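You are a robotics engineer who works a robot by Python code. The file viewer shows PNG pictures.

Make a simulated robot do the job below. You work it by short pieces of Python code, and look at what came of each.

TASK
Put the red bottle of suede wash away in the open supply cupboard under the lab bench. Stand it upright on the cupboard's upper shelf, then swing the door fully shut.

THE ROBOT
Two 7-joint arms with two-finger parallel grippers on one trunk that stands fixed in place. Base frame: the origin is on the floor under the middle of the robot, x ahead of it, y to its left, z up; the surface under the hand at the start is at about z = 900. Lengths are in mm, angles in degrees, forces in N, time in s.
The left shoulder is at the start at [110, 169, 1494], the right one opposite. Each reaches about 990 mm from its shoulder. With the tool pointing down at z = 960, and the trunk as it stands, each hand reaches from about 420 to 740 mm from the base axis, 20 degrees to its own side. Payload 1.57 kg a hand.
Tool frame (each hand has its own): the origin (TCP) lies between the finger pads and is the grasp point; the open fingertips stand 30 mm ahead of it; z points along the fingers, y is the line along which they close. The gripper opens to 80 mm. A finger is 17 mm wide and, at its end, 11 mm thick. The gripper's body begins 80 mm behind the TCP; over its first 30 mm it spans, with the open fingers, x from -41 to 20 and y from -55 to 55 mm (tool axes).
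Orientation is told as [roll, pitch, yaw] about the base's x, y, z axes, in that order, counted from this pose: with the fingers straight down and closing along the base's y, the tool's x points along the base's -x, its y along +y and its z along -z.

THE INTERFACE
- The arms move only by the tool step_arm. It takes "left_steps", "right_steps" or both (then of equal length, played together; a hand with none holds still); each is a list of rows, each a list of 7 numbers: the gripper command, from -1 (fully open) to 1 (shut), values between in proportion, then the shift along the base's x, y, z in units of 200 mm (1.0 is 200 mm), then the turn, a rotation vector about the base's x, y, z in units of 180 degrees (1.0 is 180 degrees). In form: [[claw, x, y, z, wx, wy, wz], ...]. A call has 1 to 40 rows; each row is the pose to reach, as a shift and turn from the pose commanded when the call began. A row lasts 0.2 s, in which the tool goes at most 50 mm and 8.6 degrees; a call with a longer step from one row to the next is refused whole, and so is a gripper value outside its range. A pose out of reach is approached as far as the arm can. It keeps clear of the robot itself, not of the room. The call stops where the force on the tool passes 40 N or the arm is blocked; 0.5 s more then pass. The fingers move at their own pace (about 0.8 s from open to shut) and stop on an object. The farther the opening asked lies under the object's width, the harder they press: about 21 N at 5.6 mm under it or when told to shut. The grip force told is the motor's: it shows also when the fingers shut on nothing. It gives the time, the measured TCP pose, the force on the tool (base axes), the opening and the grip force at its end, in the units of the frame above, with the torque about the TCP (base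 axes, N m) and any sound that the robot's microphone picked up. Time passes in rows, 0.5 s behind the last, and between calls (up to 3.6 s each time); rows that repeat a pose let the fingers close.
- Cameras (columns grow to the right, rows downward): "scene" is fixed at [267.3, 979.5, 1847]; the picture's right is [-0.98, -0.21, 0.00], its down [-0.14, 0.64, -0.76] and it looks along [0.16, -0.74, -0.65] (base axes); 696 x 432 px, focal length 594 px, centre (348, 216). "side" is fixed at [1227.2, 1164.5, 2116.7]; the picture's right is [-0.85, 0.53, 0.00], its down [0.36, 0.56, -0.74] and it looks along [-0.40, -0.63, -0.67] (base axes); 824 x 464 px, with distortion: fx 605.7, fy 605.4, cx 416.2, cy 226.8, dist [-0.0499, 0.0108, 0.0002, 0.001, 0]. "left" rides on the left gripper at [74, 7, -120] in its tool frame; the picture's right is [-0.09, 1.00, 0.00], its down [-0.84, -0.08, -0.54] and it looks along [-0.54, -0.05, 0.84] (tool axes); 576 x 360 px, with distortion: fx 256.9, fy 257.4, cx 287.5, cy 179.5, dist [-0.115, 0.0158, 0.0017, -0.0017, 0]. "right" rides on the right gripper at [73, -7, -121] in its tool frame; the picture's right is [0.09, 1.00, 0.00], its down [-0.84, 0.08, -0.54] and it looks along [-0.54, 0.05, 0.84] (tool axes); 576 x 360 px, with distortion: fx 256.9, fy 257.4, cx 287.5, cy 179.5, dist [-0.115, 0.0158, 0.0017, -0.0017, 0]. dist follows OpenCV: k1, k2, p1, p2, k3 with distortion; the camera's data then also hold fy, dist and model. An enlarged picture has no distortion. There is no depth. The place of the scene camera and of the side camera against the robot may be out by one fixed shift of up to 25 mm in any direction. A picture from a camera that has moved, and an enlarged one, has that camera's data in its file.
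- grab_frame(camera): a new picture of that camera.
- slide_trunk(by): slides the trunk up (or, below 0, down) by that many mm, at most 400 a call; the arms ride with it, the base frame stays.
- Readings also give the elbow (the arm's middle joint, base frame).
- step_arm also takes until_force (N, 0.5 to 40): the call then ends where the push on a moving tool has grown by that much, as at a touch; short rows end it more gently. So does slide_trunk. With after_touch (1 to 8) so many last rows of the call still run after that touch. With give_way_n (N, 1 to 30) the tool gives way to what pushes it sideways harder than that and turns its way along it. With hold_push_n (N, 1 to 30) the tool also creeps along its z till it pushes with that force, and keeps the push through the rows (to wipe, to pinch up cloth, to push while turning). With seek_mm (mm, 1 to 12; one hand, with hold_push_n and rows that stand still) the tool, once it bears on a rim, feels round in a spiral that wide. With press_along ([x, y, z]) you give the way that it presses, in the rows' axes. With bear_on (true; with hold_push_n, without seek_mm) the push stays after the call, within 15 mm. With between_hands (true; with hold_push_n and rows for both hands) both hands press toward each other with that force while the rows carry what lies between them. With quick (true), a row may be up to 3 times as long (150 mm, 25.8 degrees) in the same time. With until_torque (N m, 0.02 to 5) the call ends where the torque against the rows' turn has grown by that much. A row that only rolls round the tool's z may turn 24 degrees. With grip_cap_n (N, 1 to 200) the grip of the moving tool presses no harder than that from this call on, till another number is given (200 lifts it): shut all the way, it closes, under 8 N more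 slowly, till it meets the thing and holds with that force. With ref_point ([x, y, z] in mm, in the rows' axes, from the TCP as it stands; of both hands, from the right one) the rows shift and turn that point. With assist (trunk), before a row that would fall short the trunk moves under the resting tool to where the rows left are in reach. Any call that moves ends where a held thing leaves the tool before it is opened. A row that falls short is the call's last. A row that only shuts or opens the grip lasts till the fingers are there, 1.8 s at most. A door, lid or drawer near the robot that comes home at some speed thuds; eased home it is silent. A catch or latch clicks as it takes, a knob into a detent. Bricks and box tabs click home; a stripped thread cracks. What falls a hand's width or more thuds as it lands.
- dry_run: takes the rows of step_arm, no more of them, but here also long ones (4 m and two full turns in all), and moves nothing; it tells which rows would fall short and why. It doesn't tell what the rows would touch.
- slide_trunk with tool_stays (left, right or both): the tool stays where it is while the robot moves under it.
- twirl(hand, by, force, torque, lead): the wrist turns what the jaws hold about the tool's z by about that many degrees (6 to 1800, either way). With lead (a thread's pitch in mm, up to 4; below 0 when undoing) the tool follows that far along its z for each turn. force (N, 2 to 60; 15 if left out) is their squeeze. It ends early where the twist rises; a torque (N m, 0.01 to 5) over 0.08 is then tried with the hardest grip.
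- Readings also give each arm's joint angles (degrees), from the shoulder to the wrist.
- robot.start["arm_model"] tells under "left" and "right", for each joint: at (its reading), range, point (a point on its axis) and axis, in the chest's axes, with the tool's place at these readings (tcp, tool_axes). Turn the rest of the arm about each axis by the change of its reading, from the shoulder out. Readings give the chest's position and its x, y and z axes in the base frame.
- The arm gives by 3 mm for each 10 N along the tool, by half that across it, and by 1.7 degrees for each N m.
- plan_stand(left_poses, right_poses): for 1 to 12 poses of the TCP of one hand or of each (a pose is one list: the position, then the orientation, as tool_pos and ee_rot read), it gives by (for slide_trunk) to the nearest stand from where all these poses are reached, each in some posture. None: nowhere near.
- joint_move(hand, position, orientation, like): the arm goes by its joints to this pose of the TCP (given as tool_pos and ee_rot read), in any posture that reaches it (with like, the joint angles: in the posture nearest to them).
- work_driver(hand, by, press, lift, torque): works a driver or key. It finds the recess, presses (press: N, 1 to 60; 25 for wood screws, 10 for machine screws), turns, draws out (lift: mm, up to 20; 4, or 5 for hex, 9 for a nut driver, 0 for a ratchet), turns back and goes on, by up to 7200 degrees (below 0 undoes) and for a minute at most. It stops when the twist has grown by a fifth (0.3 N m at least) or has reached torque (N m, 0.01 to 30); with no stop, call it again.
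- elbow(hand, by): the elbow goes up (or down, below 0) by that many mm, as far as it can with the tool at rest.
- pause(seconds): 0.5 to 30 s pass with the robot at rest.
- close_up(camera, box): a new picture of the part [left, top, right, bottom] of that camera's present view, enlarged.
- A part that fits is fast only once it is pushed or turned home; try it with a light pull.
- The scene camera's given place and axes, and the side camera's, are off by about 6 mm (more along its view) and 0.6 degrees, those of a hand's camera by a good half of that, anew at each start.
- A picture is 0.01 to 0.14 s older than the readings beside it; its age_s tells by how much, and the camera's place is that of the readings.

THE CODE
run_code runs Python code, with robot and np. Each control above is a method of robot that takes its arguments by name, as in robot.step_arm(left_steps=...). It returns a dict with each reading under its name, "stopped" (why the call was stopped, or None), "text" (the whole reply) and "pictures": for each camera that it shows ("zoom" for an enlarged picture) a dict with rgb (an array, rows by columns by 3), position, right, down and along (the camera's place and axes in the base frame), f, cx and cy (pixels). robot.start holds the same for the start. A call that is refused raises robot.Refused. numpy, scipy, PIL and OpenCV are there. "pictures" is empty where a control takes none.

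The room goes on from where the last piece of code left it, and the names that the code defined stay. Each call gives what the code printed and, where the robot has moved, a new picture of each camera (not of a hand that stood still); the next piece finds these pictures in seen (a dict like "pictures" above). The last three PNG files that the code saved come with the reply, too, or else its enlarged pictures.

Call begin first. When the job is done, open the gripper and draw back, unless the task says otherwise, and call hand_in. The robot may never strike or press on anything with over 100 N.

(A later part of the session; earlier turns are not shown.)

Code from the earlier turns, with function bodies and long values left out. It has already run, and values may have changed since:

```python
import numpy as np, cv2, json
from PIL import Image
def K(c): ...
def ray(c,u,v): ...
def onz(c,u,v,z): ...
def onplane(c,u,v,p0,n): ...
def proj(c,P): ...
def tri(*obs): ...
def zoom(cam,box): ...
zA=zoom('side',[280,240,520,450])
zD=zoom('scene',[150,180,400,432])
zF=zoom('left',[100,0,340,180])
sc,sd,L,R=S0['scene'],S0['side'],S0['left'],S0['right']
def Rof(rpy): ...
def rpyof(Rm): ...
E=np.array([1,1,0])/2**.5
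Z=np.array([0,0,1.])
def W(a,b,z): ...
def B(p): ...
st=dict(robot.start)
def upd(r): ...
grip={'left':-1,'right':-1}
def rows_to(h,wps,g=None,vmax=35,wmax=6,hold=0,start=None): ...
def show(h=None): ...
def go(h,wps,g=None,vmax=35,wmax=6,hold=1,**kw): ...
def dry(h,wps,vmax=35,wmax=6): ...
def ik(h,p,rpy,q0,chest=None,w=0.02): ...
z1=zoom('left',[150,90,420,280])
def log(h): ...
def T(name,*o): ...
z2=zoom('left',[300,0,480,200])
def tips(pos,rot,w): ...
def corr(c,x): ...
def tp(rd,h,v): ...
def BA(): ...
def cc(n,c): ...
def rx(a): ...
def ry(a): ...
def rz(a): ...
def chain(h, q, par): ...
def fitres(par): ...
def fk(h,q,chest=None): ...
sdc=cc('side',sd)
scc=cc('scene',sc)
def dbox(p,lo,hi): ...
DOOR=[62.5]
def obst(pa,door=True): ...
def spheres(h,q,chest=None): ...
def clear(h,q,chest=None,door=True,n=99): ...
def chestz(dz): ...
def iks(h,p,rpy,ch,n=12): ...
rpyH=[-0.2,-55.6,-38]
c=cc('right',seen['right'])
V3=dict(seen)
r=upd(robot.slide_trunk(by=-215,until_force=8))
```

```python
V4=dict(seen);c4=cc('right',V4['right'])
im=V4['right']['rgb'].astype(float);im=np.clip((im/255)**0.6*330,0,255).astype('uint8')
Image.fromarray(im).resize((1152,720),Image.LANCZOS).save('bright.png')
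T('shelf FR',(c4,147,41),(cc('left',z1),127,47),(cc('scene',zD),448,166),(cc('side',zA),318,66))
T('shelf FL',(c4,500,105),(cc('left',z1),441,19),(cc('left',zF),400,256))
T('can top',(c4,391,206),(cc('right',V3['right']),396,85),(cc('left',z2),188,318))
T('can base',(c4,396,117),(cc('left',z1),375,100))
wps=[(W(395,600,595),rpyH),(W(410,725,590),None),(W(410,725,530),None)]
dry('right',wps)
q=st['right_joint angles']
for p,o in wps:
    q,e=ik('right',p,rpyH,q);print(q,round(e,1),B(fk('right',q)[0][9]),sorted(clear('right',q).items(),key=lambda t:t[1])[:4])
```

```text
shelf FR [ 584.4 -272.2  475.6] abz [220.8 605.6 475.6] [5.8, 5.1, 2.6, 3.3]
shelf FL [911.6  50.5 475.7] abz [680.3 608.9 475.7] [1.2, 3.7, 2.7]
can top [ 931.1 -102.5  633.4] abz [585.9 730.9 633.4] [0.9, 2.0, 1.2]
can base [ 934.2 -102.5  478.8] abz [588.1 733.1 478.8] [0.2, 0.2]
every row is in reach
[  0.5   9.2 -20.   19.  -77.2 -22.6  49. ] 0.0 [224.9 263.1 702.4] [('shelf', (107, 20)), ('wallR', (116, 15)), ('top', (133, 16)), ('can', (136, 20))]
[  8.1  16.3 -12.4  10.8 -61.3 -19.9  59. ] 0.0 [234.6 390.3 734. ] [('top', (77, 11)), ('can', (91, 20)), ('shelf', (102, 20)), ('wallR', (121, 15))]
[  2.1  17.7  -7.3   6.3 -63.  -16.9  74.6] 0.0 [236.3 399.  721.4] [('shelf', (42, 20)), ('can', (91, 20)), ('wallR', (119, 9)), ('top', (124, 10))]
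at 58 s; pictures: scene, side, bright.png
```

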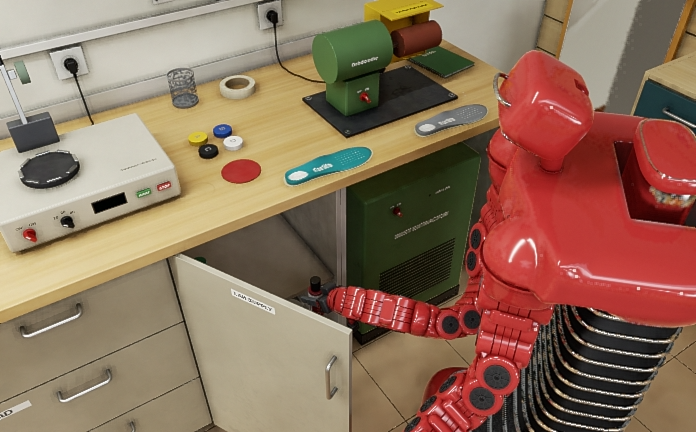

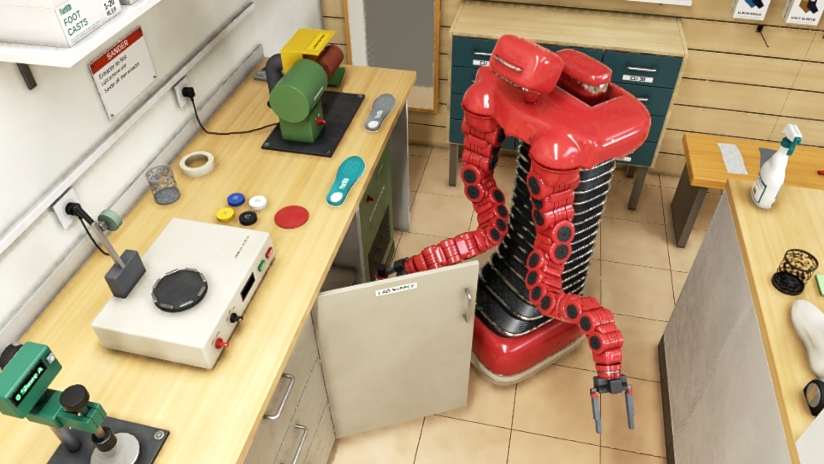

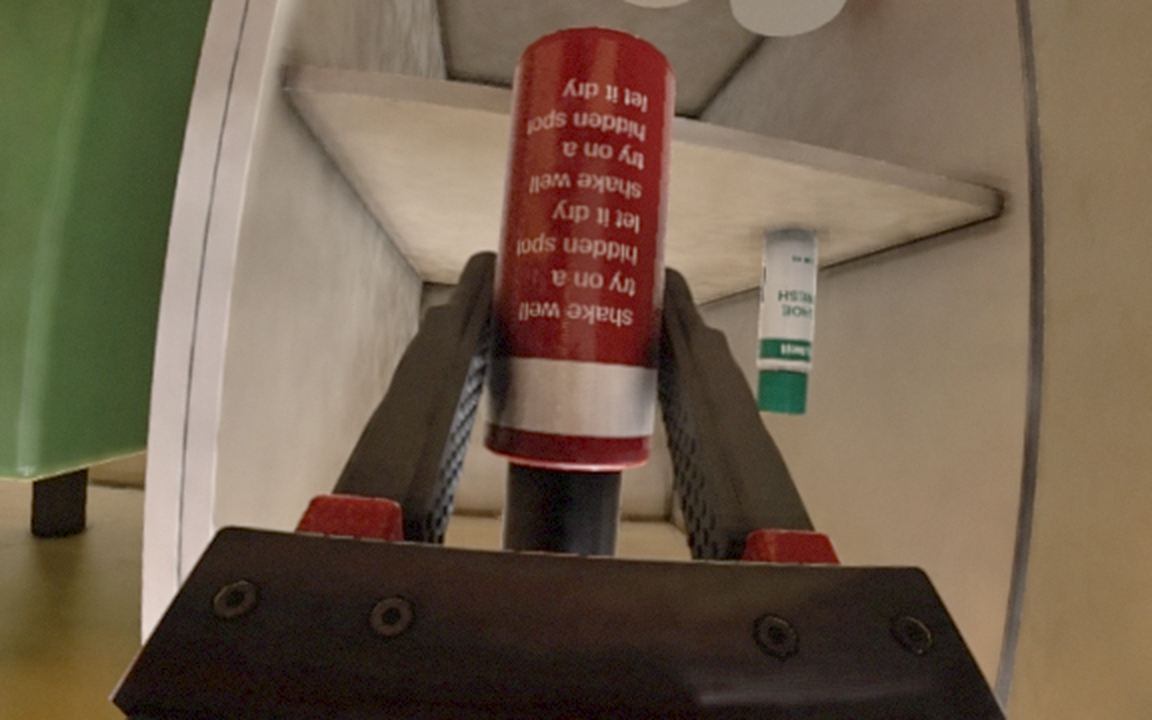

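```python
r=go('right',[(W(390,610,592),rpyH)],vmax=20,hold=1,until_force=6)
print(sorted(clear('right',st['right_joint angles']).items(),key=lambda t:t[1])[:4])
if not st['stopped'] and min(v[0] for v in clear('right',st['right_joint angles']).values())>70:
    r=go('right',[(W(405,720,580),rpyH)],vmax=20,hold=2,until_force=6)
    print(sorted(clear('right',st['right_joint angles']).items(),key=lambda t:t[1])[:4])
```

```text
right pos [ 708.5 -155.5  588.9] abz [391.  610.9 588.9] rot [-0.2, -55.5, -38.1] F [-0.1, -1.0, -1.3] T [-0.05, 0.01, 0.01] w 41.2 14.6 
   q [2.3, 9.2, -20.1, 18.7, -76.7, -22.2, 49.2] elbow abz [223.5 271.7 701.8]
chest [1.0, 1.1, 993.8] stopped None t 64.8
[('shelf', (102, 21)), ('wallR', (110, 15)), ('top', (133, 12)), ('can', (133, 20))]
right pos [ 796.  -223.5  584. ] abz [404.8 720.9 584. ] rot [-0.1, -55.5, -38.2] F [0.6, -0.6, -0.9] T [0.0, 0.0, -0.01] w 41.2 14.2 
   q [11.3, 15.9, -14.7, 10.6, -65.0, -19.7, 60.0] elbow abz [228.5 385.4 733.1]
chest [1.8, 0.7, 994.2] stopped None t 70.0
[('top', (82, 11)), ('can', (93, 20)), ('shelf', (97, 21)), ('wallR', (119, 15))]
at 70 s; pictures: scene, right, side
```

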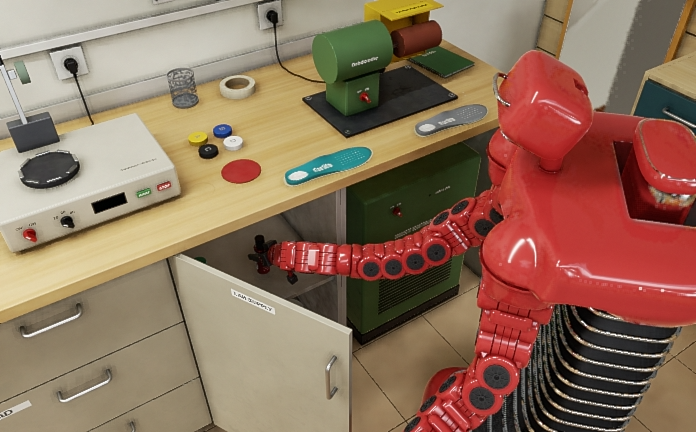

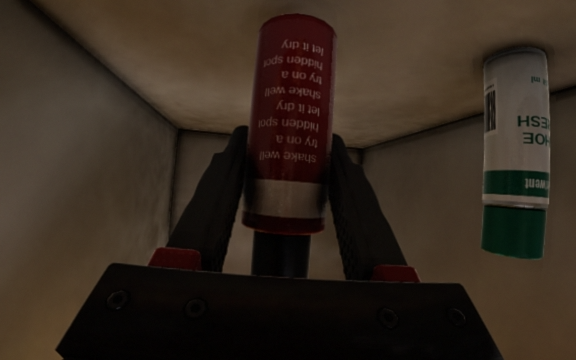

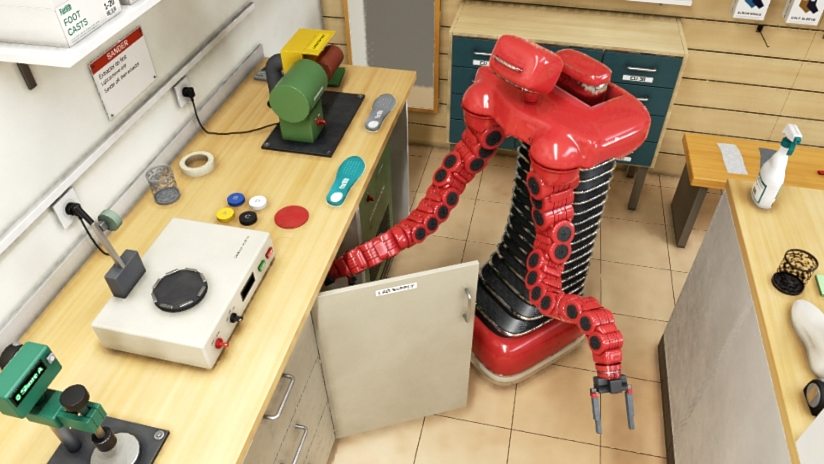

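```python
p=np.array(st['right_tool_pos'])
r=go('right',[([p[0],p[1],562],None)],vmax=6,hold=1,until_force=3)
if not st['stopped']:
    p=np.array(st['right_tool_pos'])
    r=go('right',[([p[0],p[1],532],None)],vmax=1.2,hold=0,until_force=2.5)
upd(robot.pause(seconds=1));show('right')
```

```text
right pos [ 795.6 -222.2  561.6] abz [405.5 719.7 561.6] rot [-0.4, -55.6, -38.1] F [1.5, -0.4, -1.1] T [0.01, 0.0, 0.0] w 41.2 14.3 
   q [9.6, 16.0, -13.1, 9.6, -65.2, -18.9, 64.3] elbow abz [230.4 390.5 721.2]
chest [1.9, 0.7, 994.2] stopped None t 71.3
right pos [ 796.4 -222.3  545.3] abz [406.  720.3 545.3] rot [0.0, -55.5, -38.3] F [-0.3, 1.0, 0.2] T [0.02, -0.06, -0.03] w 41.2 14.1 
   q [7.6, 16.4, -11.4, 8.3, -65.2, -18.1, 68.9] elbow abz [231.8 395.4 721.5]
chest [1.7, 0.7, 994.2] stopped stopped in row 17 (right hand): the force on the tool changed by as much as was asked; the commanded pose now lies on the row's line, as far along as the tool got t 75.3
t: 75.3
left_tool_pos: [330.2, 735.9, 634.1]
left_ee_rot: [0.1, -45.2, 65.1]
left_wrist_force: [0.6, 0.4, -0.7]
left_torque: [0.03, 0.01, -0.02]
left_gripper_width: 80.2
left_finger_force: 0.0
left_joint angles: [82.5, 8.7, -17.9, 26.3, -21.9, -28.8, -22.1]
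left_elbow: [248.8, 399.7, 723.8]
right_tool_pos: [796.4, -222.3, 545.3]
right_ee_rot: [0.0, -55.5, -38.3]
right_wrist_force: [-0.3, 1.0, 0.2]
right_torque: [0.02, -0.06, -0.03]
right_gripper_width: 41.2
right_finger_force: 14.1
right_joint angles: [7.6, 16.4, -11.4, 8.3, -65.2, -18.1, 68.9]
right_elbow: [443.5, -115.7, 721.5]
right joints allow a turn about the tool's z of: [100.0, -300.0]
trunk travel left (down, up): [-393.0, 497.0]
chest position: [1.7, 0.7, 994.2]
chest axes: [[1.0, 0.0, -0.0024], [0.0, 1.0, -0.0011], [0.0024, 0.0011, 1.0]]
stopped in row 17 (right hand): the force on the tool changed by as much as was asked; the commanded pose now lies on the row's line, as far along as the tool got
right pos [ 794.6 -221.1  546. ] abz [405.5 718.2 546. ] rot [-0.1, -55.5, -38.2] F [-0.2, -0.6, 0.9] T [-0.02, -0.05, 0.01] w 41.2 14.8 
   q [7.5, 16.4, -11.4, 8.4, -65.3, -18.1, 68.8] elbow abz [231.4 393.9 720.5]
chest [1.6, 0.7, 994.2] stopped None t 76.3
at 76 s; pictures: scene, right, side
```

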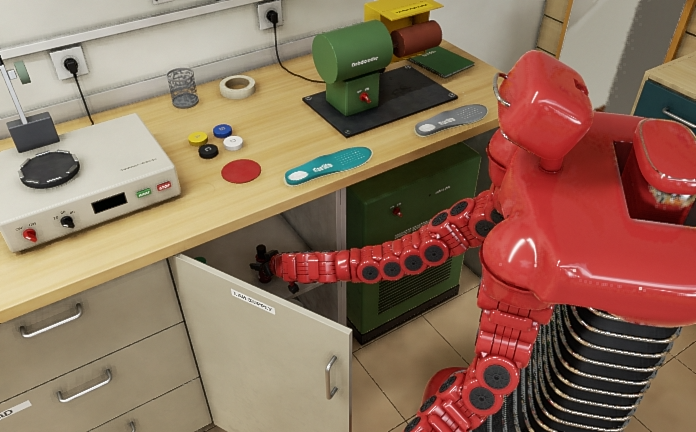

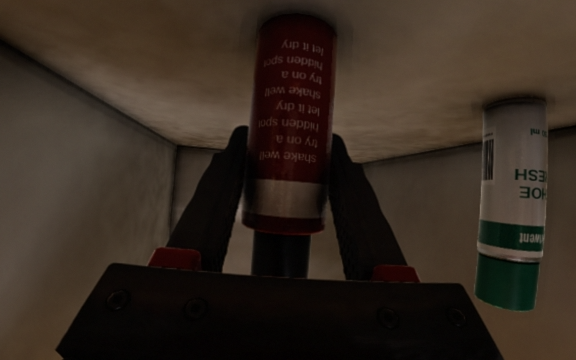

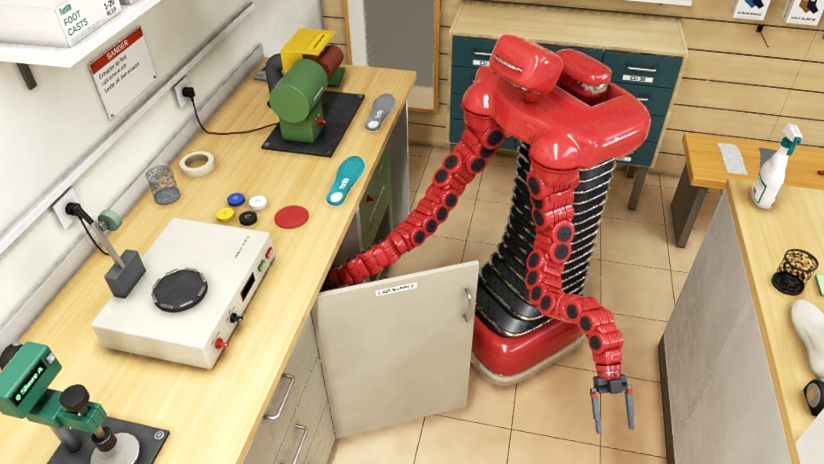

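```python
rows=[[g,0,0,0,0,0,0] for g in(-0.15,-0.2,-0.3,-0.5,-0.8,-1,-1)]
r=upd(robot.step_arm(right_steps=rows));grip['right']=-1;show('right');print(r['text'][-200:])
```

```text
right pos [ 794.8 -221.4  546.1] abz [405.5 718.6 546.1] rot [0.4, -55.4, -38.3] F [0.4, 0.2, -0.4] T [0.0, -0.03, -0.03] w 79.8 0.0 
   q [7.8, 16.3, -11.5, 8.5, -64.9, -18.1, 68.3] elbow abz [230.8 392.7 718.1]
chest [1.7, 0.7, 994.2] stopped None t 78.4
 turn about the tool's z of: [100.0, -300.0]
trunk travel left (down, up): [-393.0, 497.0]
chest position: [1.7, 0.7, 994.2]
chest axes: [[1.0, 0.0, -0.0024], [0.0, 1.0, -0.001], [0.0024, 0.001, 1.0]]
at 78 s; pictures: scene, right, side
```

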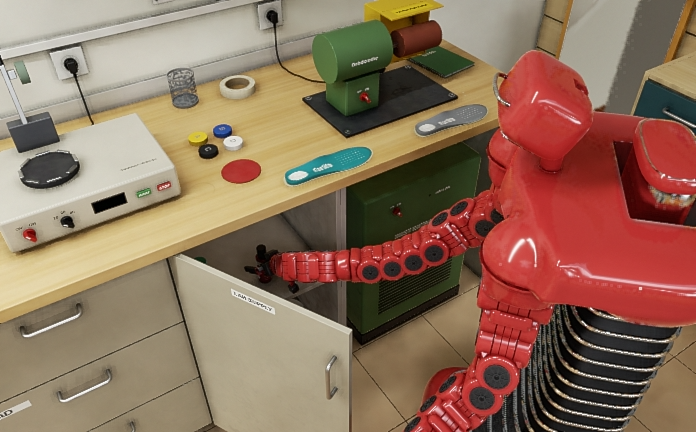

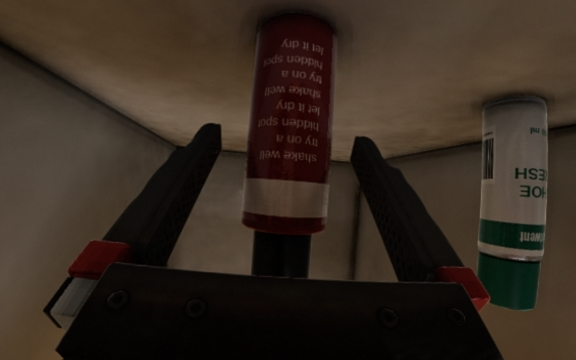

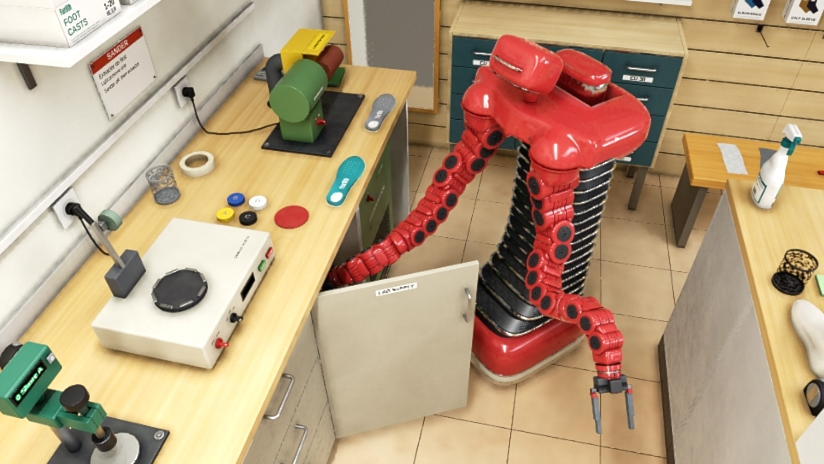

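```python
p=np.array(st['right_tool_pos']);hd=np.array([np.cos(np.radians(-38.2)),np.sin(np.radians(-38.2)),0])
r=go('right',[(p-hd*90+[0,0,25],None)],vmax=12,hold=0,until_force=6)
if not st['stopped']:
    r=go('right',[(W(362,465,600),rpyH)],vmax=22,hold=2)
im=robot.grab_frame(camera='right')['pictures']['right']['rgb'].astype(float);im=np.clip((im/255)**0.6*330,0,255).astype('uint8')
Image.fromarray(im).resize((1152,720),Image.LANCZOS).save('bright.png')
```

```text
right pos [ 723.4 -168.8  570.3] abz [392.2 630.9 570.3] rot [0.1, -55.5, -38.1] F [0.0, -0.3, 0.4] T [-0.01, -0.01, -0.01] w 79.8 0.0 
   q [1.9, 10.2, -16.5, 17.2, -70.7, -21.7, 52.9] elbow abz [220.8 299.5 691.5]
chest [1.5, 0.9, 994.2] stopped None t 82.8
right pos [587.2 -68.8 599.4] abz [366.6 463.9 599.4] rot [-0.3, -55.6, -37.9] F [0.1, -0.2, 1.0] T [-0.01, 0.01, 0.0] w 79.8 0.1 
   q [-23.4, 5.0, -21.7, 25.1, -89.1, -25.5, 50.0] elbow abz [187.7 148.4 692.5]
chest [1.1, 1.5, 993.6] stopped None t 84.8
at 85 s; pictures: scene, right, side, bright.png
```

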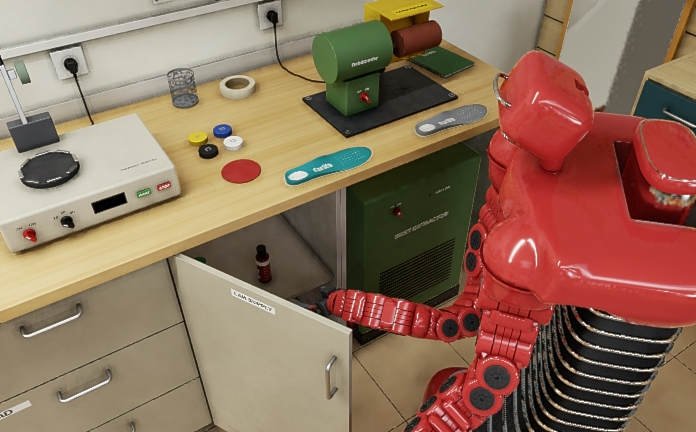

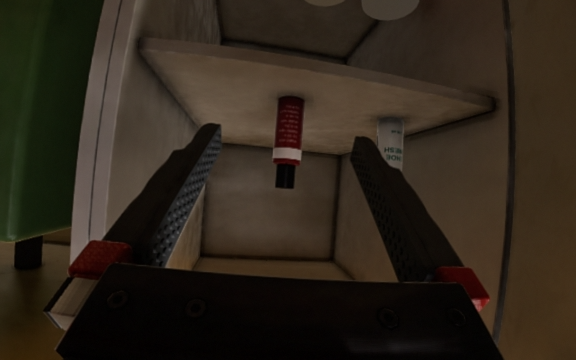

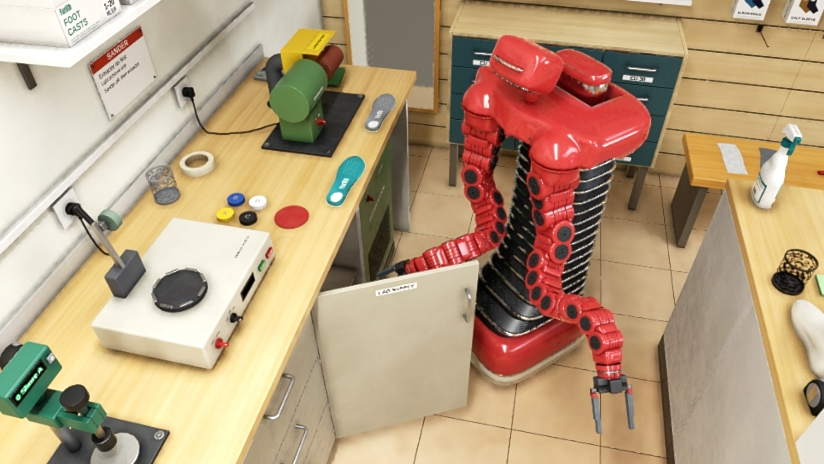

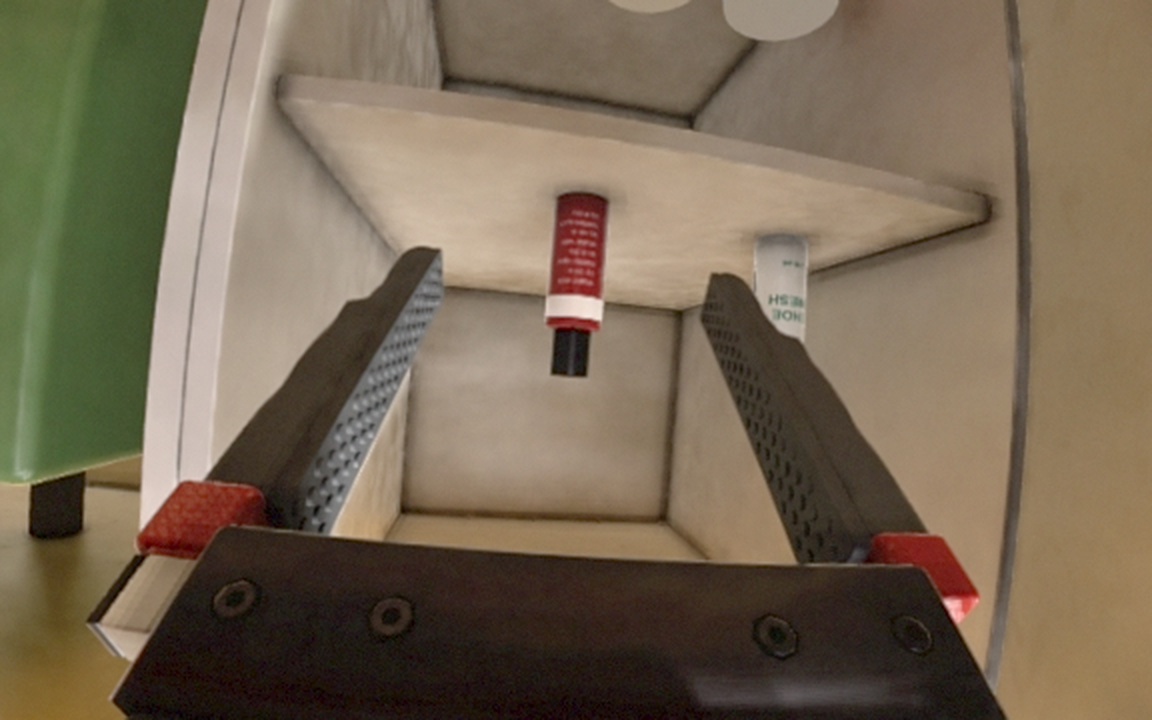

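```python
V5=robot.grab_frame(camera='right')['pictures']['right']
zs=zoom('scene',[165,185,365,320])
r=upd(robot.slide_trunk(by=200,until_force=8))
if not st['stopped']: r=upd(robot.slide_trunk(by=215))
show()
wpr=[(W(330,560,1080),[0,-55,-42]),(W(180,640,1180),[0,-55,-58]),(W(60,640,1230),[0,-55,-70])]
dry('right',wpr)
q=st['right_joint angles']
for p,o in wpr:
    q,e=ik('right',p,o,q);print(q,round(e,1),B(fk('right',q)[0][9]),sorted(clear('right',q).items(),key=lambda t:t[1])[:2])
```

```text
left pos [ 330.6  737.  1048.4] abz [ 754.9 -287.4 1048.4] rot [0.1, -45.2, 65.1] F [0.3, -0.3, -0.7] T [0.01, 0.03, -0.01] w 80.2 0.1 
   q [82.3, 8.7, -17.8, 26.3, -21.9, -28.9, -22.0] elbow abz [ 459.3 -105.  1138.7]
right pos [ 586.9  -68.2 1012.8] abz [ 366.8  463.2 1012.8] rot [-0.4, -55.6, -37.9] F [0.7, 0.5, 0.9] T [0.0, 0.01, 0.0] w 79.8 0.0 
   q [-23.2, 5.0, -22.0, 25.0, -89.7, -25.4, 50.2] elbow abz [ 184.8  145.  1106.1]
chest [2.6, 1.2, 1407.6] stopped None t 101.0
every row is in reach
[-11.7   7.1 -23.1  27.2 -84.4 -25.6  31.5] 0.0 [ 215.6  205.6 1141.2] [('top', (157, 20)), ('wallR', (208, 21))]
[ -1.5  10.4 -24.   31.5 -90.4 -28.5  11.5] 0.0 [ 223.5  281.6 1201.7] [('grinder', (49, 21)), ('top', (257, 20))]
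[  2.6  12.6 -23.1  34.7 -98.2 -29.9  -1.4] 0.0 [ 213.9  321.6 1239.6] [('grinder', (13, 20)), ('top', (307, 20))]
at 101 s; pictures: scene, right, left, side, 074_zoom.png
```

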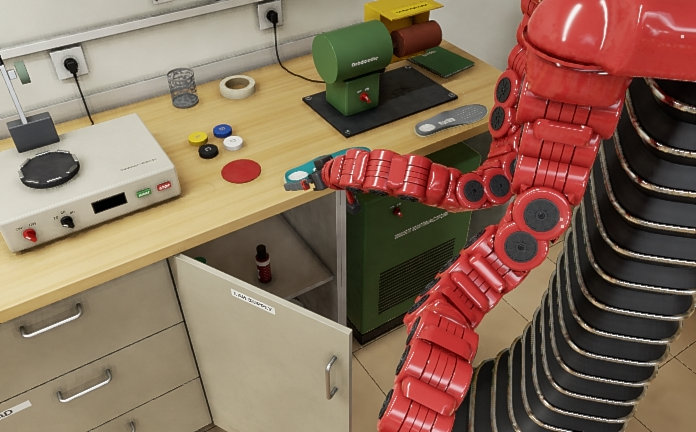

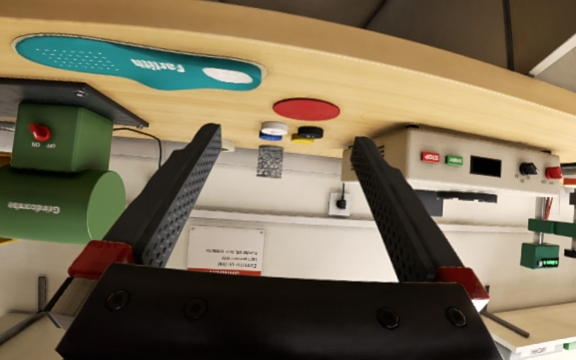

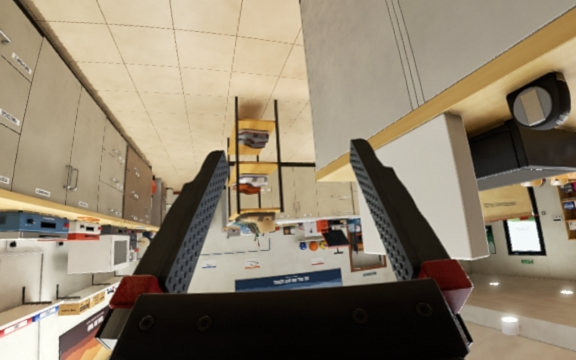

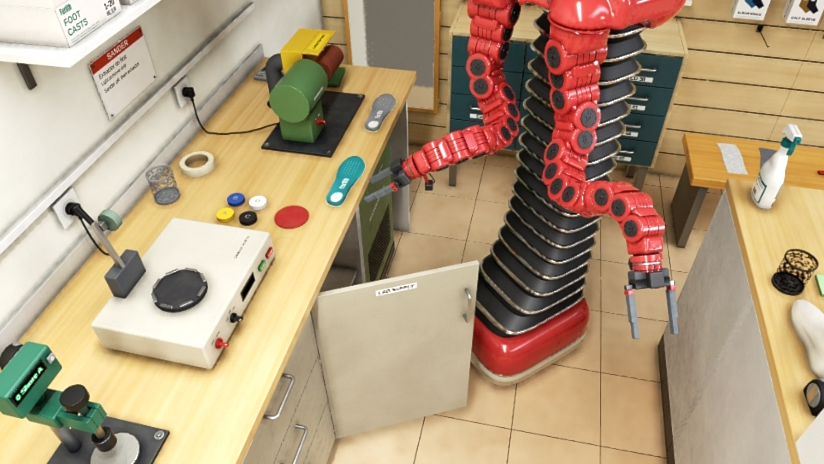

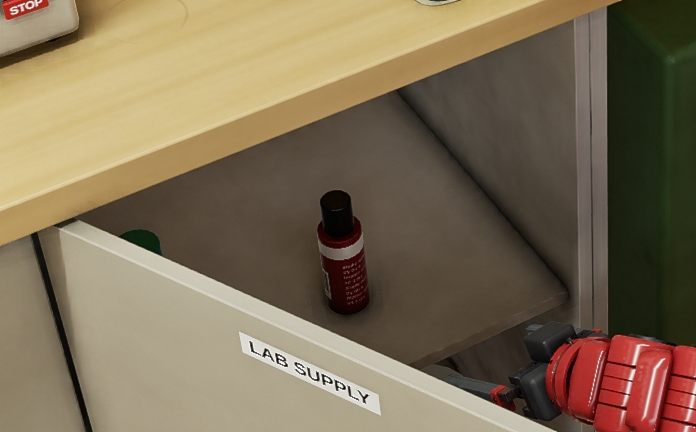

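```python
print('drawer unit feet',[B(onz(sdc,u,v,0)) for u,v in[(453,186),(633,210)]],'bench end',B(onz(sdc,416,71,900)))
c=cc('right',seen['right'])
T('grinder switch',(c,36,132),(scc,366,98),(sdc,321,122))
T('grinder disc',(c,107,207),(scc,323,58),(sdc,289,104))
T('drum',(scc,404,41),(sdc,322,65))
wpr=[(W(250,560,1050),[0,-50,-58]),(W(80,620,1060),[0,-45,-80]),(W(-120,620,1060),[0,-45,-105]),(W(-320,540,1060),[0,-45,-130])]
dry('right',wpr)
q=st['right_joint angles']
for p,o in wpr:
    q,e=ik('right',p,o,q);print(q,round(e,1),B(fk('right',q)[0][9]),sorted(clear('right',q).items(),key=lambda t:t[1])[:2])
```

```text
drawer unit feet [array([-948.1,  433. ,    0. ]), array([-950.3, -547.7,    0. ])] bench end [-554.1  551.8  900. ]
grinder switch [ 542.2 -542.4  967.7] abz [ -0.1 766.9 967.7] [1.6, 1.9, 1.6]
grinder disc [ 658.7 -517.6 1089.7] abz [  99.8  831.7 1089.7] [2.0, 3.3, 1.8]
drum [ 455.6 -684.7 1093.3] abz [-162.   806.3 1093.3] [5.3, 5.3]
every row is in reach
[ -9.4   6.  -23.5  28.  -90.3 -28.3  39.6] 0.0 [ 205.4  210.1 1135.2] [('top', (125, 21)), ('grinder', (156, 21))]
[  8.9   6.2 -23.7  30.6 -89.8 -30.2  31.4] 0.0 [ 182.9  295.6 1148.5] [('grinder', (26, 20)), ('top', (134, 20))]
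[ 32.    5.7 -22.2  31.7 -87.9 -30.8  29.1] 0.0 [ 113.7  374.7 1142.1] [('grinder', (12, 20)), ('top', (134, 21))]
[ 61.    5.6 -20.5  32.  -82.6 -31.   25.8] 0.0 [  -1.2  426.2 1136.7] [('grinder', (90, 14)), ('top', (134, 20))]
at 101 s; pictures: scene, side
```

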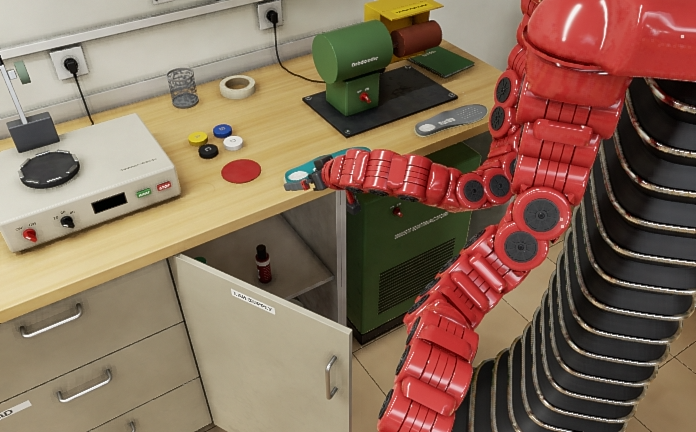

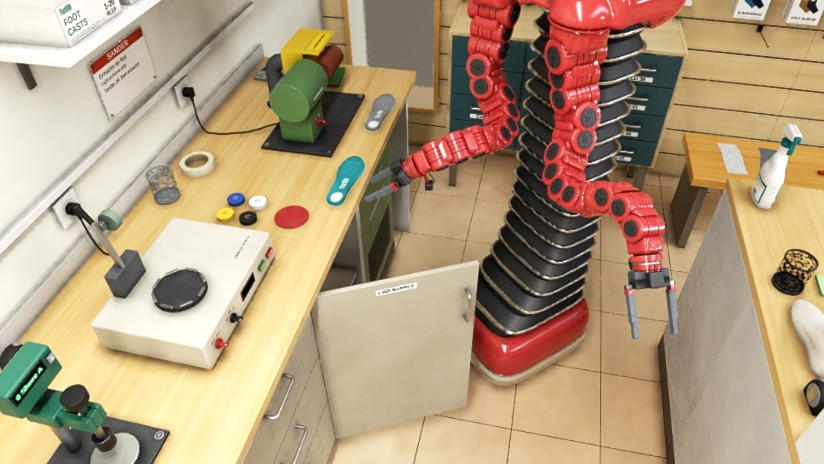

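```python
wpr=[(W(250,550,1060),[0,-50,-58]),(W(80,600,1070),[0,-45,-80]),(W(-120,600,1070),[0,-45,-105]),(W(-320,520,1070),[0,-45,-130])]
rr=dry('right',wpr)
if 'every row' in rr['text']: r=go('right',wpr,vmax=28,wmax=5)
# door model: outer face passes through these top corners
oH=np.array([684.1,550.9]);oF=np.array([463.1,139.0]);u=(oF-oH)/np.linalg.norm(oF-oH);th0=np.degrees(np.arctan2(-u[1],-u[0]));print('door angle',th0)
c3=cc('right',V3['right']);c5=cc('right',V5)
T('carcass top corner',(c3,93,210),(cc('scene',zs),590,12))
print('carcass edge pts',[B(onplane(c5,uu,vv,W(213,0,0),E)) for uu,vv in[(108,200),(120,80)]])
T('hinge-side drawer corner',(cc('scene',zs),33,234),(cc('left',z2),357,333))
print([B(onplane(cc('left',z2),uu,vv,W(0,0,860),Z)) for uu,vv in[(357,333),(339,334),(248,0),(218,0)]])
```

```text
every row is in reach
right pos [ 143.3 -596.4 1070.9] abz [-320.4  523.  1070.9] rot [0.4, -45.1, -130.4] F [-1.3, 0.0, -0.7] T [0.0, 0.02, 0.01] w 79.8 0.0 
   q [59.2, 5.4, -18.4, 33.8, -80.7, -32.3, 21.1] elbow abz [  -8.6  421.6 1138.2]
chest [2.6, 1.3, 1410.6] stopped None t 108.3
door angle 61.784751585929726
carcass top corner [ 551.  -240.9  858.4] abz [219.3 559.9 858.4] [1.0, 1.0]
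carcass edge pts [array([213. , 602.5, 635.7]), array([213. , 598.2, 516.5])]
hinge-side drawer corner [898.7  90.  844.1] abz [699.1 571.9 844.1] [0.9, 0.9]
[array([686., 554., 860.]), array([670.8, 553.6, 860. ]), array([559.5, 316.7, 860. ]), array([545. , 315.3, 860. ])]
at 108 s; pictures: scene, right, side
```

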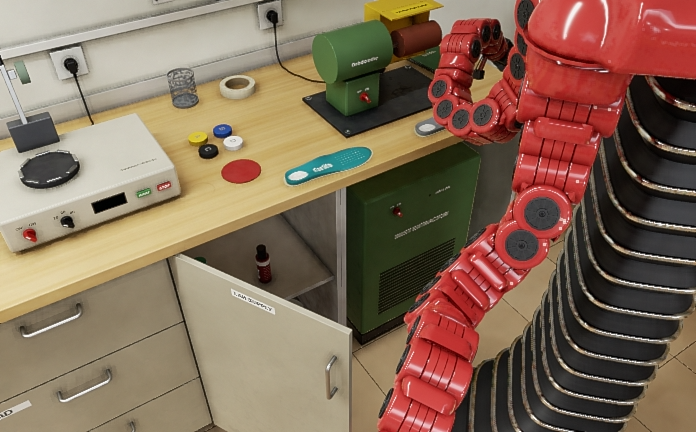

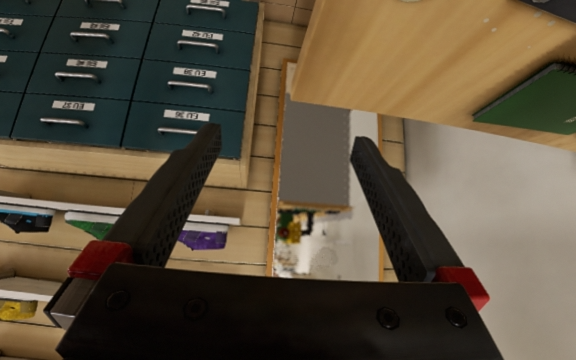

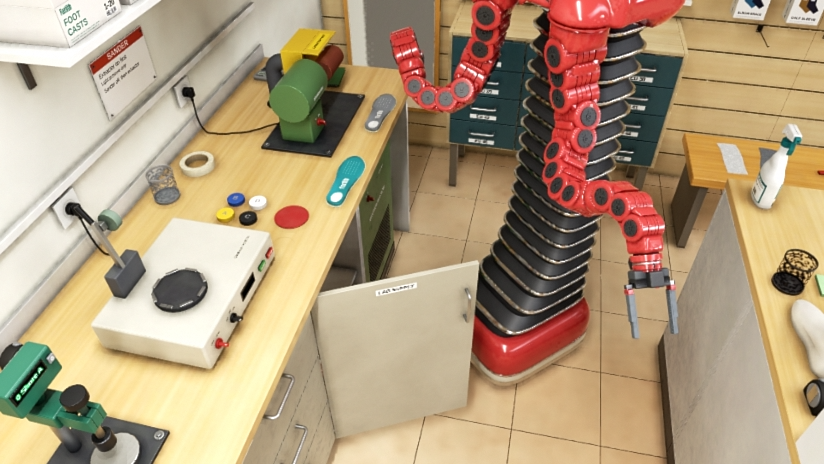

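```python
HG=np.array([697.,576.]);DOOR[0]=61.9
def doorpose(t,off=0,r=385):
    tr=np.radians(t);u=np.array([-np.cos(tr),-np.sin(tr)]);n=np.array([np.sin(tr),-np.cos(tr)])
    s=np.clip(t/62,0,1)
    rpy=[0,-58+24*s,-48-14*s];z=775+28*s
    ab=HG+r*u+n*(off+8)
    tip=W(ab[0],ab[1],z)
    return tip-Rof(rpy)[:,2]*30,rpy
def grip_pts(p,rpy):
    Rm=Rof(rpy);pts=[[x,y,z] for x in(-41,-10,20) for y in(-55,0,55) for z in(-80,-110,-140)]+[[x,y,z] for x in(55,100) for y in(-15,30) for z in(-100,-145)]+[[x,y,-60] for x in(-12,12) for y in (-25,25)]
    return B(p+np.array(pts,float)@Rm.T)
for dz in(0,-100):
  q=np.array([20,10,-20,15,-40,-20,0.])
  for t,off in[(62,60),(62,0),(50,0),(35,0),(20,0),(10,0),(0,0),(-2,0)]:
    DOOR[0]=t;p,o=doorpose(t,off);q,e=ik('left',p,o,q,chestz(dz));ob=obst(grip_pts(p,o))
    print(dz,t,B(p),q,round(e,1),sorted(clear('left',q,chestz(dz),n=14).items(),key=lambda t:t[1])[:1],{k:round(ob[k].min()) for k in('door','handle','top')})
DOOR[0]=61.9
p0,o0=doorpose(62,60)
wpl=[([520,570,1030],[0,-40,25]),([620,380,1000],[0,-35,-20]),(p0+[0,0,130],o0),(p0,o0)]
dry('left',wpl)
```

```text
0 62 [581.2 188.1 827.9] [  54.5    7.   -14.2   17.8    6.7  -34.4 -102.4] 0.0 [('door', (119, 13))] {'door': 68, 'handle': 103, 'top': 360}
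0 62 [528.2 216.3 827.9] [  47.6    3.4  -15.4   21.9    3.1  -35.7 -100.7] 0.0 [('door', (74, 13))] {'door': 24, 'handle': 91, 'top': 331}
0 50 [460.3 257.8 821. ] [ 41.3  -0.6 -17.4  24.5   3.2 -34.4 -99. ] 0.0 [('door', (79, 13))] {'door': 28, 'handle': 80, 'top': 299}
0 35 [390.2 328.  812.2] [ 33.3  -3.3 -20.7  24.    3.4 -29.5 -96. ] 0.0 [('door', (89, 13))] {'door': 41, 'handle': 69, 'top': 241}
0 20 [341.  413.9 803.2] [ 30.   -3.  -23.1  19.4   5.2 -22.  -93.4] 0.0 [('door', (102, 13))] {'door': 52, 'handle': 63, 'top': 167}
0 10 [321.5 477.1 797.1] [ 30.4  -0.3 -22.9  13.4  11.  -15.4 -91.8] 0.0 [('door', (109, 13))] {'door': 65, 'handle': 63, 'top': 112}
0 0 [313.3 542.6 790.9] [  8.2   8.3 -14.8   6.2  53.3  -6.7 -98.4] 0.1 [('top', (97, 13))] {'door': 72, 'handle': 67, 'top': 54}
0 -2 [313.3 556.  790.9] [  -0.4   10.2  -11.5    5.1   67.9   -5.9 -103.6] 0.0 [('top', (83, 13))] {'door': 70, 'handle': 69, 'top': 40}
-100 62 [581.2 188.1 827.9] [  71.1    4.2  -35.5   19.9  -37.9  -38.5 -113.6] 1.1 [('door', (119, 13))] {'door': 68, 'handle': 103, 'top': 360}
-100 62 [528.2 216.3 827.9] [  55.     2.1  -35.5   24.6  -41.4  -38.5 -115.4] 11.8 [('door', (67, 13))] {'door': 24, 'handle': 91, 'top': 331}
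-100 50 [460.3 257.8 821. ] [  37.3   -0.6  -35.5   29.6  -36.8  -38.5 -112.8] 4.8 [('door', (75, 13))] {'door': 28, 'handle': 80, 'top': 299}
-100 35 [390.2 328.  812.2] [  22.1   -3.3  -35.5   30.5  -25.5  -34.6 -102.2] 0.0 [('door', (89, 13))] {'door': 41, 'handle': 69, 'top': 241}
-100 20 [341.  413.9 803.2] [ 18.8  -4.3 -35.5  26.3 -17.6 -27.3 -93.3] 0.0 [('door', (102, 13))] {'door': 52, 'handle': 63, 'top': 167}
-100 10 [321.5 477.1 797.1] [ 22.1  -3.4 -33.5  21.3 -12.  -21.7 -87.1] 0.0 [('door', (109, 13))] {'door': 65, 'handle': 63, 'top': 112}
-100 0 [313.3 542.6 790.9] [ 25.7   0.1 -30.   14.7  -4.2 -15.1 -78.6] 0.0 [('top', (97, 13))] {'door': 72, 'handle': 67, 'top': 54}
-100 -2 [313.3 556.  790.9] [ 25.9   1.5 -29.3  13.1  -3.8 -13.7 -75.1] 0.0 [('top', (83, 13))] {'door': 70, 'handle': 69, 'top': 40}
every row is in reach
at 108 s; pictures: scene, side
```

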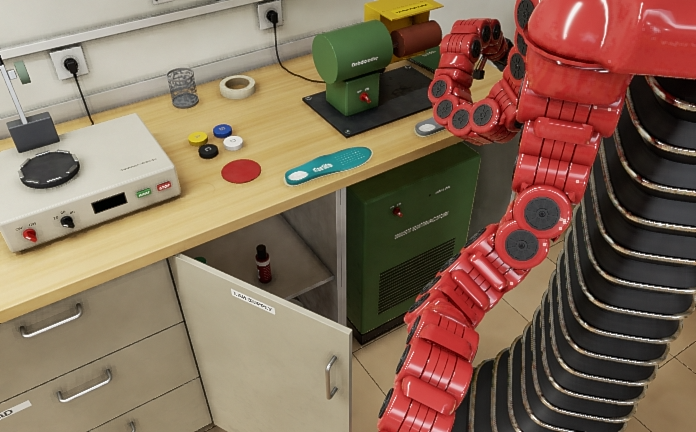

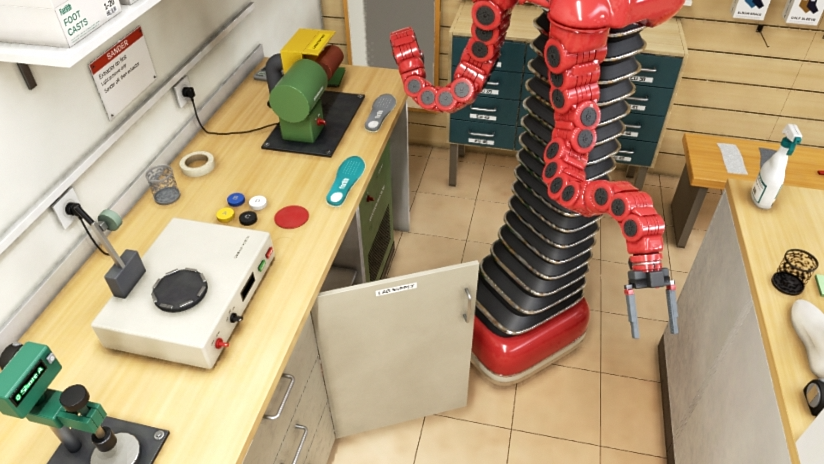

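```python
r=go('left',wpl[:3],g=0.97,vmax=30,wmax=6)
V6=robot.grab_frame(camera='left')['pictures']['left']
if not st['stopped']: r=go('left',wpl[3:],vmax=20,until_force=6)
rr=robot.dry_run(left_steps=rows_to('left',[doorpose(62,0)]+[doorpose(t) for t in np.arange(59,-3,-3)]));print(rr['text'])
zz=zoom('side',[380,190,540,340])
```

```text
left pos [544.5 278.8 957.2] abz [582.2 187.9 957.2] rot [0.1, -33.7, -61.9] F [0.0, -0.1, 0.2] T [0.01, -0.01, -0.04] w 0.1 17.1 
   q [17.3, 8.2, 21.7, 22.4, 77.8, -34.8, -67.7] elbow abz [ 464.1  -61.  1130.1]
chest [3.1, 0.5, 1407.4] stopped None t 116.1
left pos [542.8 279.5 829.1] abz [581.5 186.2 829.1] rot [-0.4, -34.3, -62.2] F [-0.7, 0.7, -0.4] T [0.03, -0.05, -0.01] w 0.1 16.7 
   q [9.5, 7.9, 18.1, 15.0, 67.3, -29.5, -89.7] elbow abz [ 453.   -34.7 1074.5]
chest [3.1, 0.4, 1407.4] stopped None t 122.5
every row is in reach
at 122 s; pictures: scene, left, side, 090_zoom.png
```

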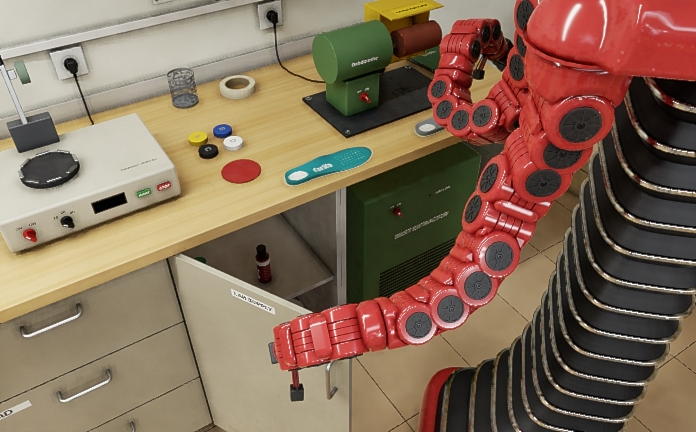

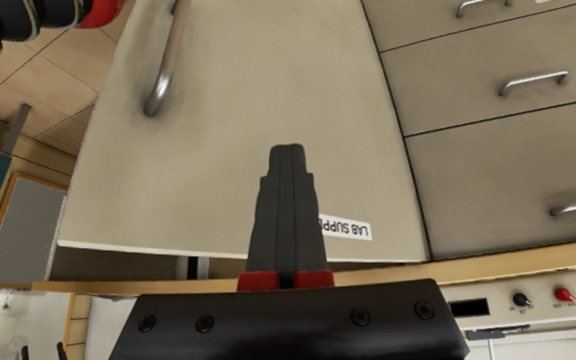

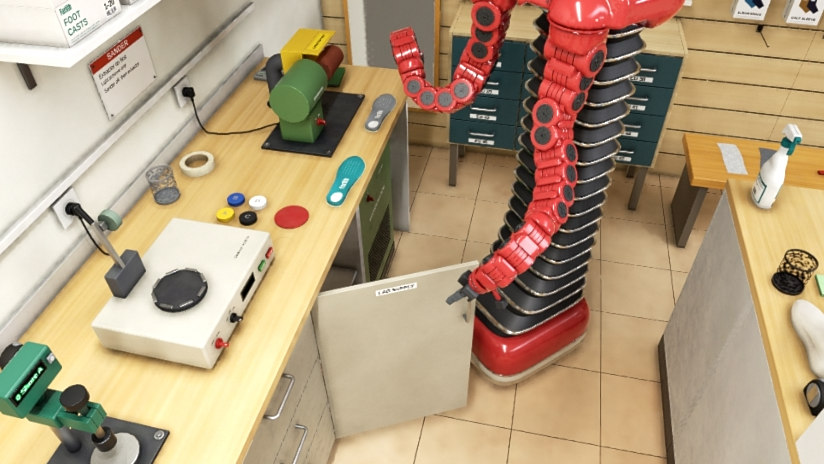

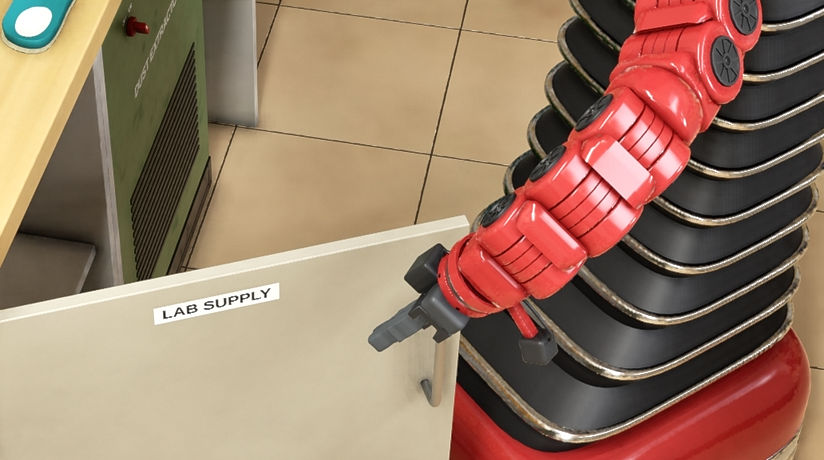

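```python
r=go('left',[doorpose(62,5)]+[doorpose(t) for t in np.arange(60,39,-2)],vmax=14,hold=1,until_force=15)
zz=zoom('side',[300,190,520,400])
```

```text
left pos [506.1  74.9 814. ] abz [410.8 304.9 814. ] rot [0.3, -42.2, -57.0] F [0.3, 0.0, -0.2] T [0.01, 0.04, -0.03] w 0.1 16.4 
   q [-1.0, -0.6, 11.1, 23.4, 58.2, -22.7, -61.4] elbow abz [ 326.5  -14.4 1020.1]
chest [2.9, -0.8, 1410.0] stopped None t 131.3
at 131 s; pictures: scene, left, side, 093_zoom.png
```

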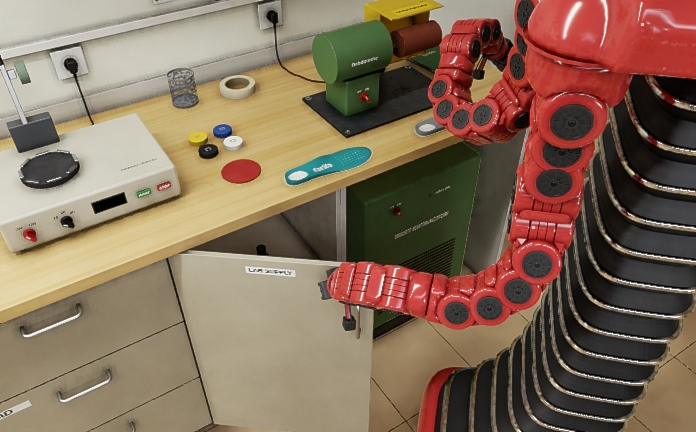

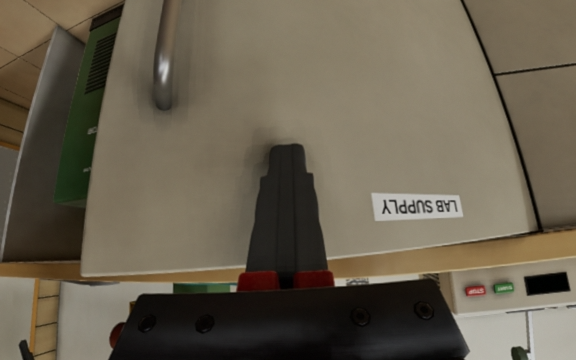

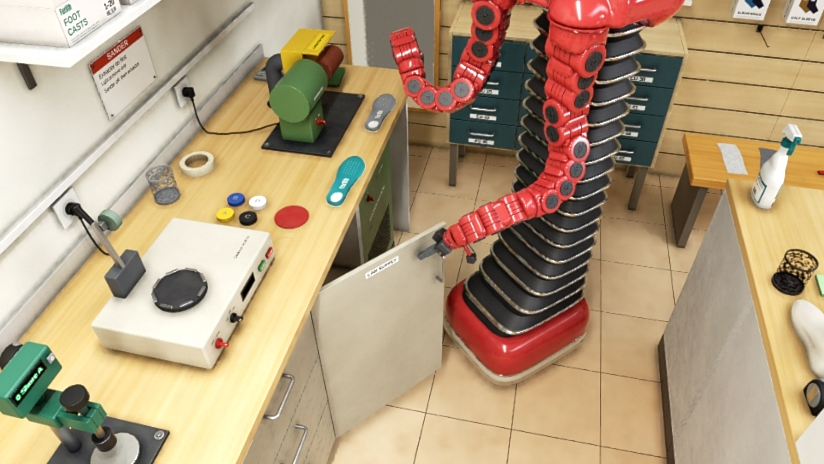

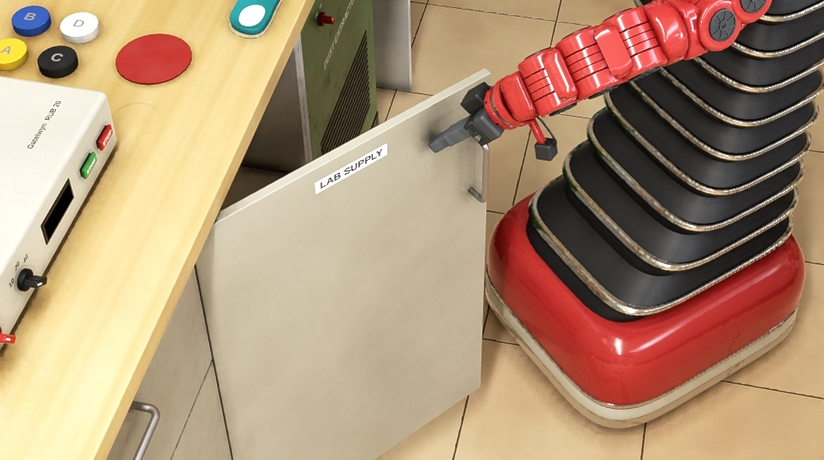

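```python
r=go('left',[doorpose(t) for t in np.arange(38,7,-2)],vmax=14,hold=1,until_force=12)
DOOR[0]=8;print(sorted(clear('left',st['left_joint angles'],n=18).items(),key=lambda t:t[1])[:3])
zz=zoom('side',[300,160,460,320]);zy=zoom('scene',[260,140,440,300])
```

```text
left pos [ 571.2 -121.   796.5] abz [318.3 489.5 796.5] rot [-0.2, -55.1, -49.6] F [0.2, 0.1, -0.2] T [0.01, -0.01, 0.01] w 0.1 16.5 
   q [-17.8, 4.6, -1.4, 14.7, 48.2, -10.8, -64.8] elbow abz [ 265.9  116.7 1004.2]
chest [3.4, -0.9, 1408.6] stopped None t 140.5
[('handle', (61, 15)), ('door', (62, 15)), ('top', (96, 14))]
at 140 s; pictures: scene, left, side, 096_zoom.png, 097_zoom.png
```

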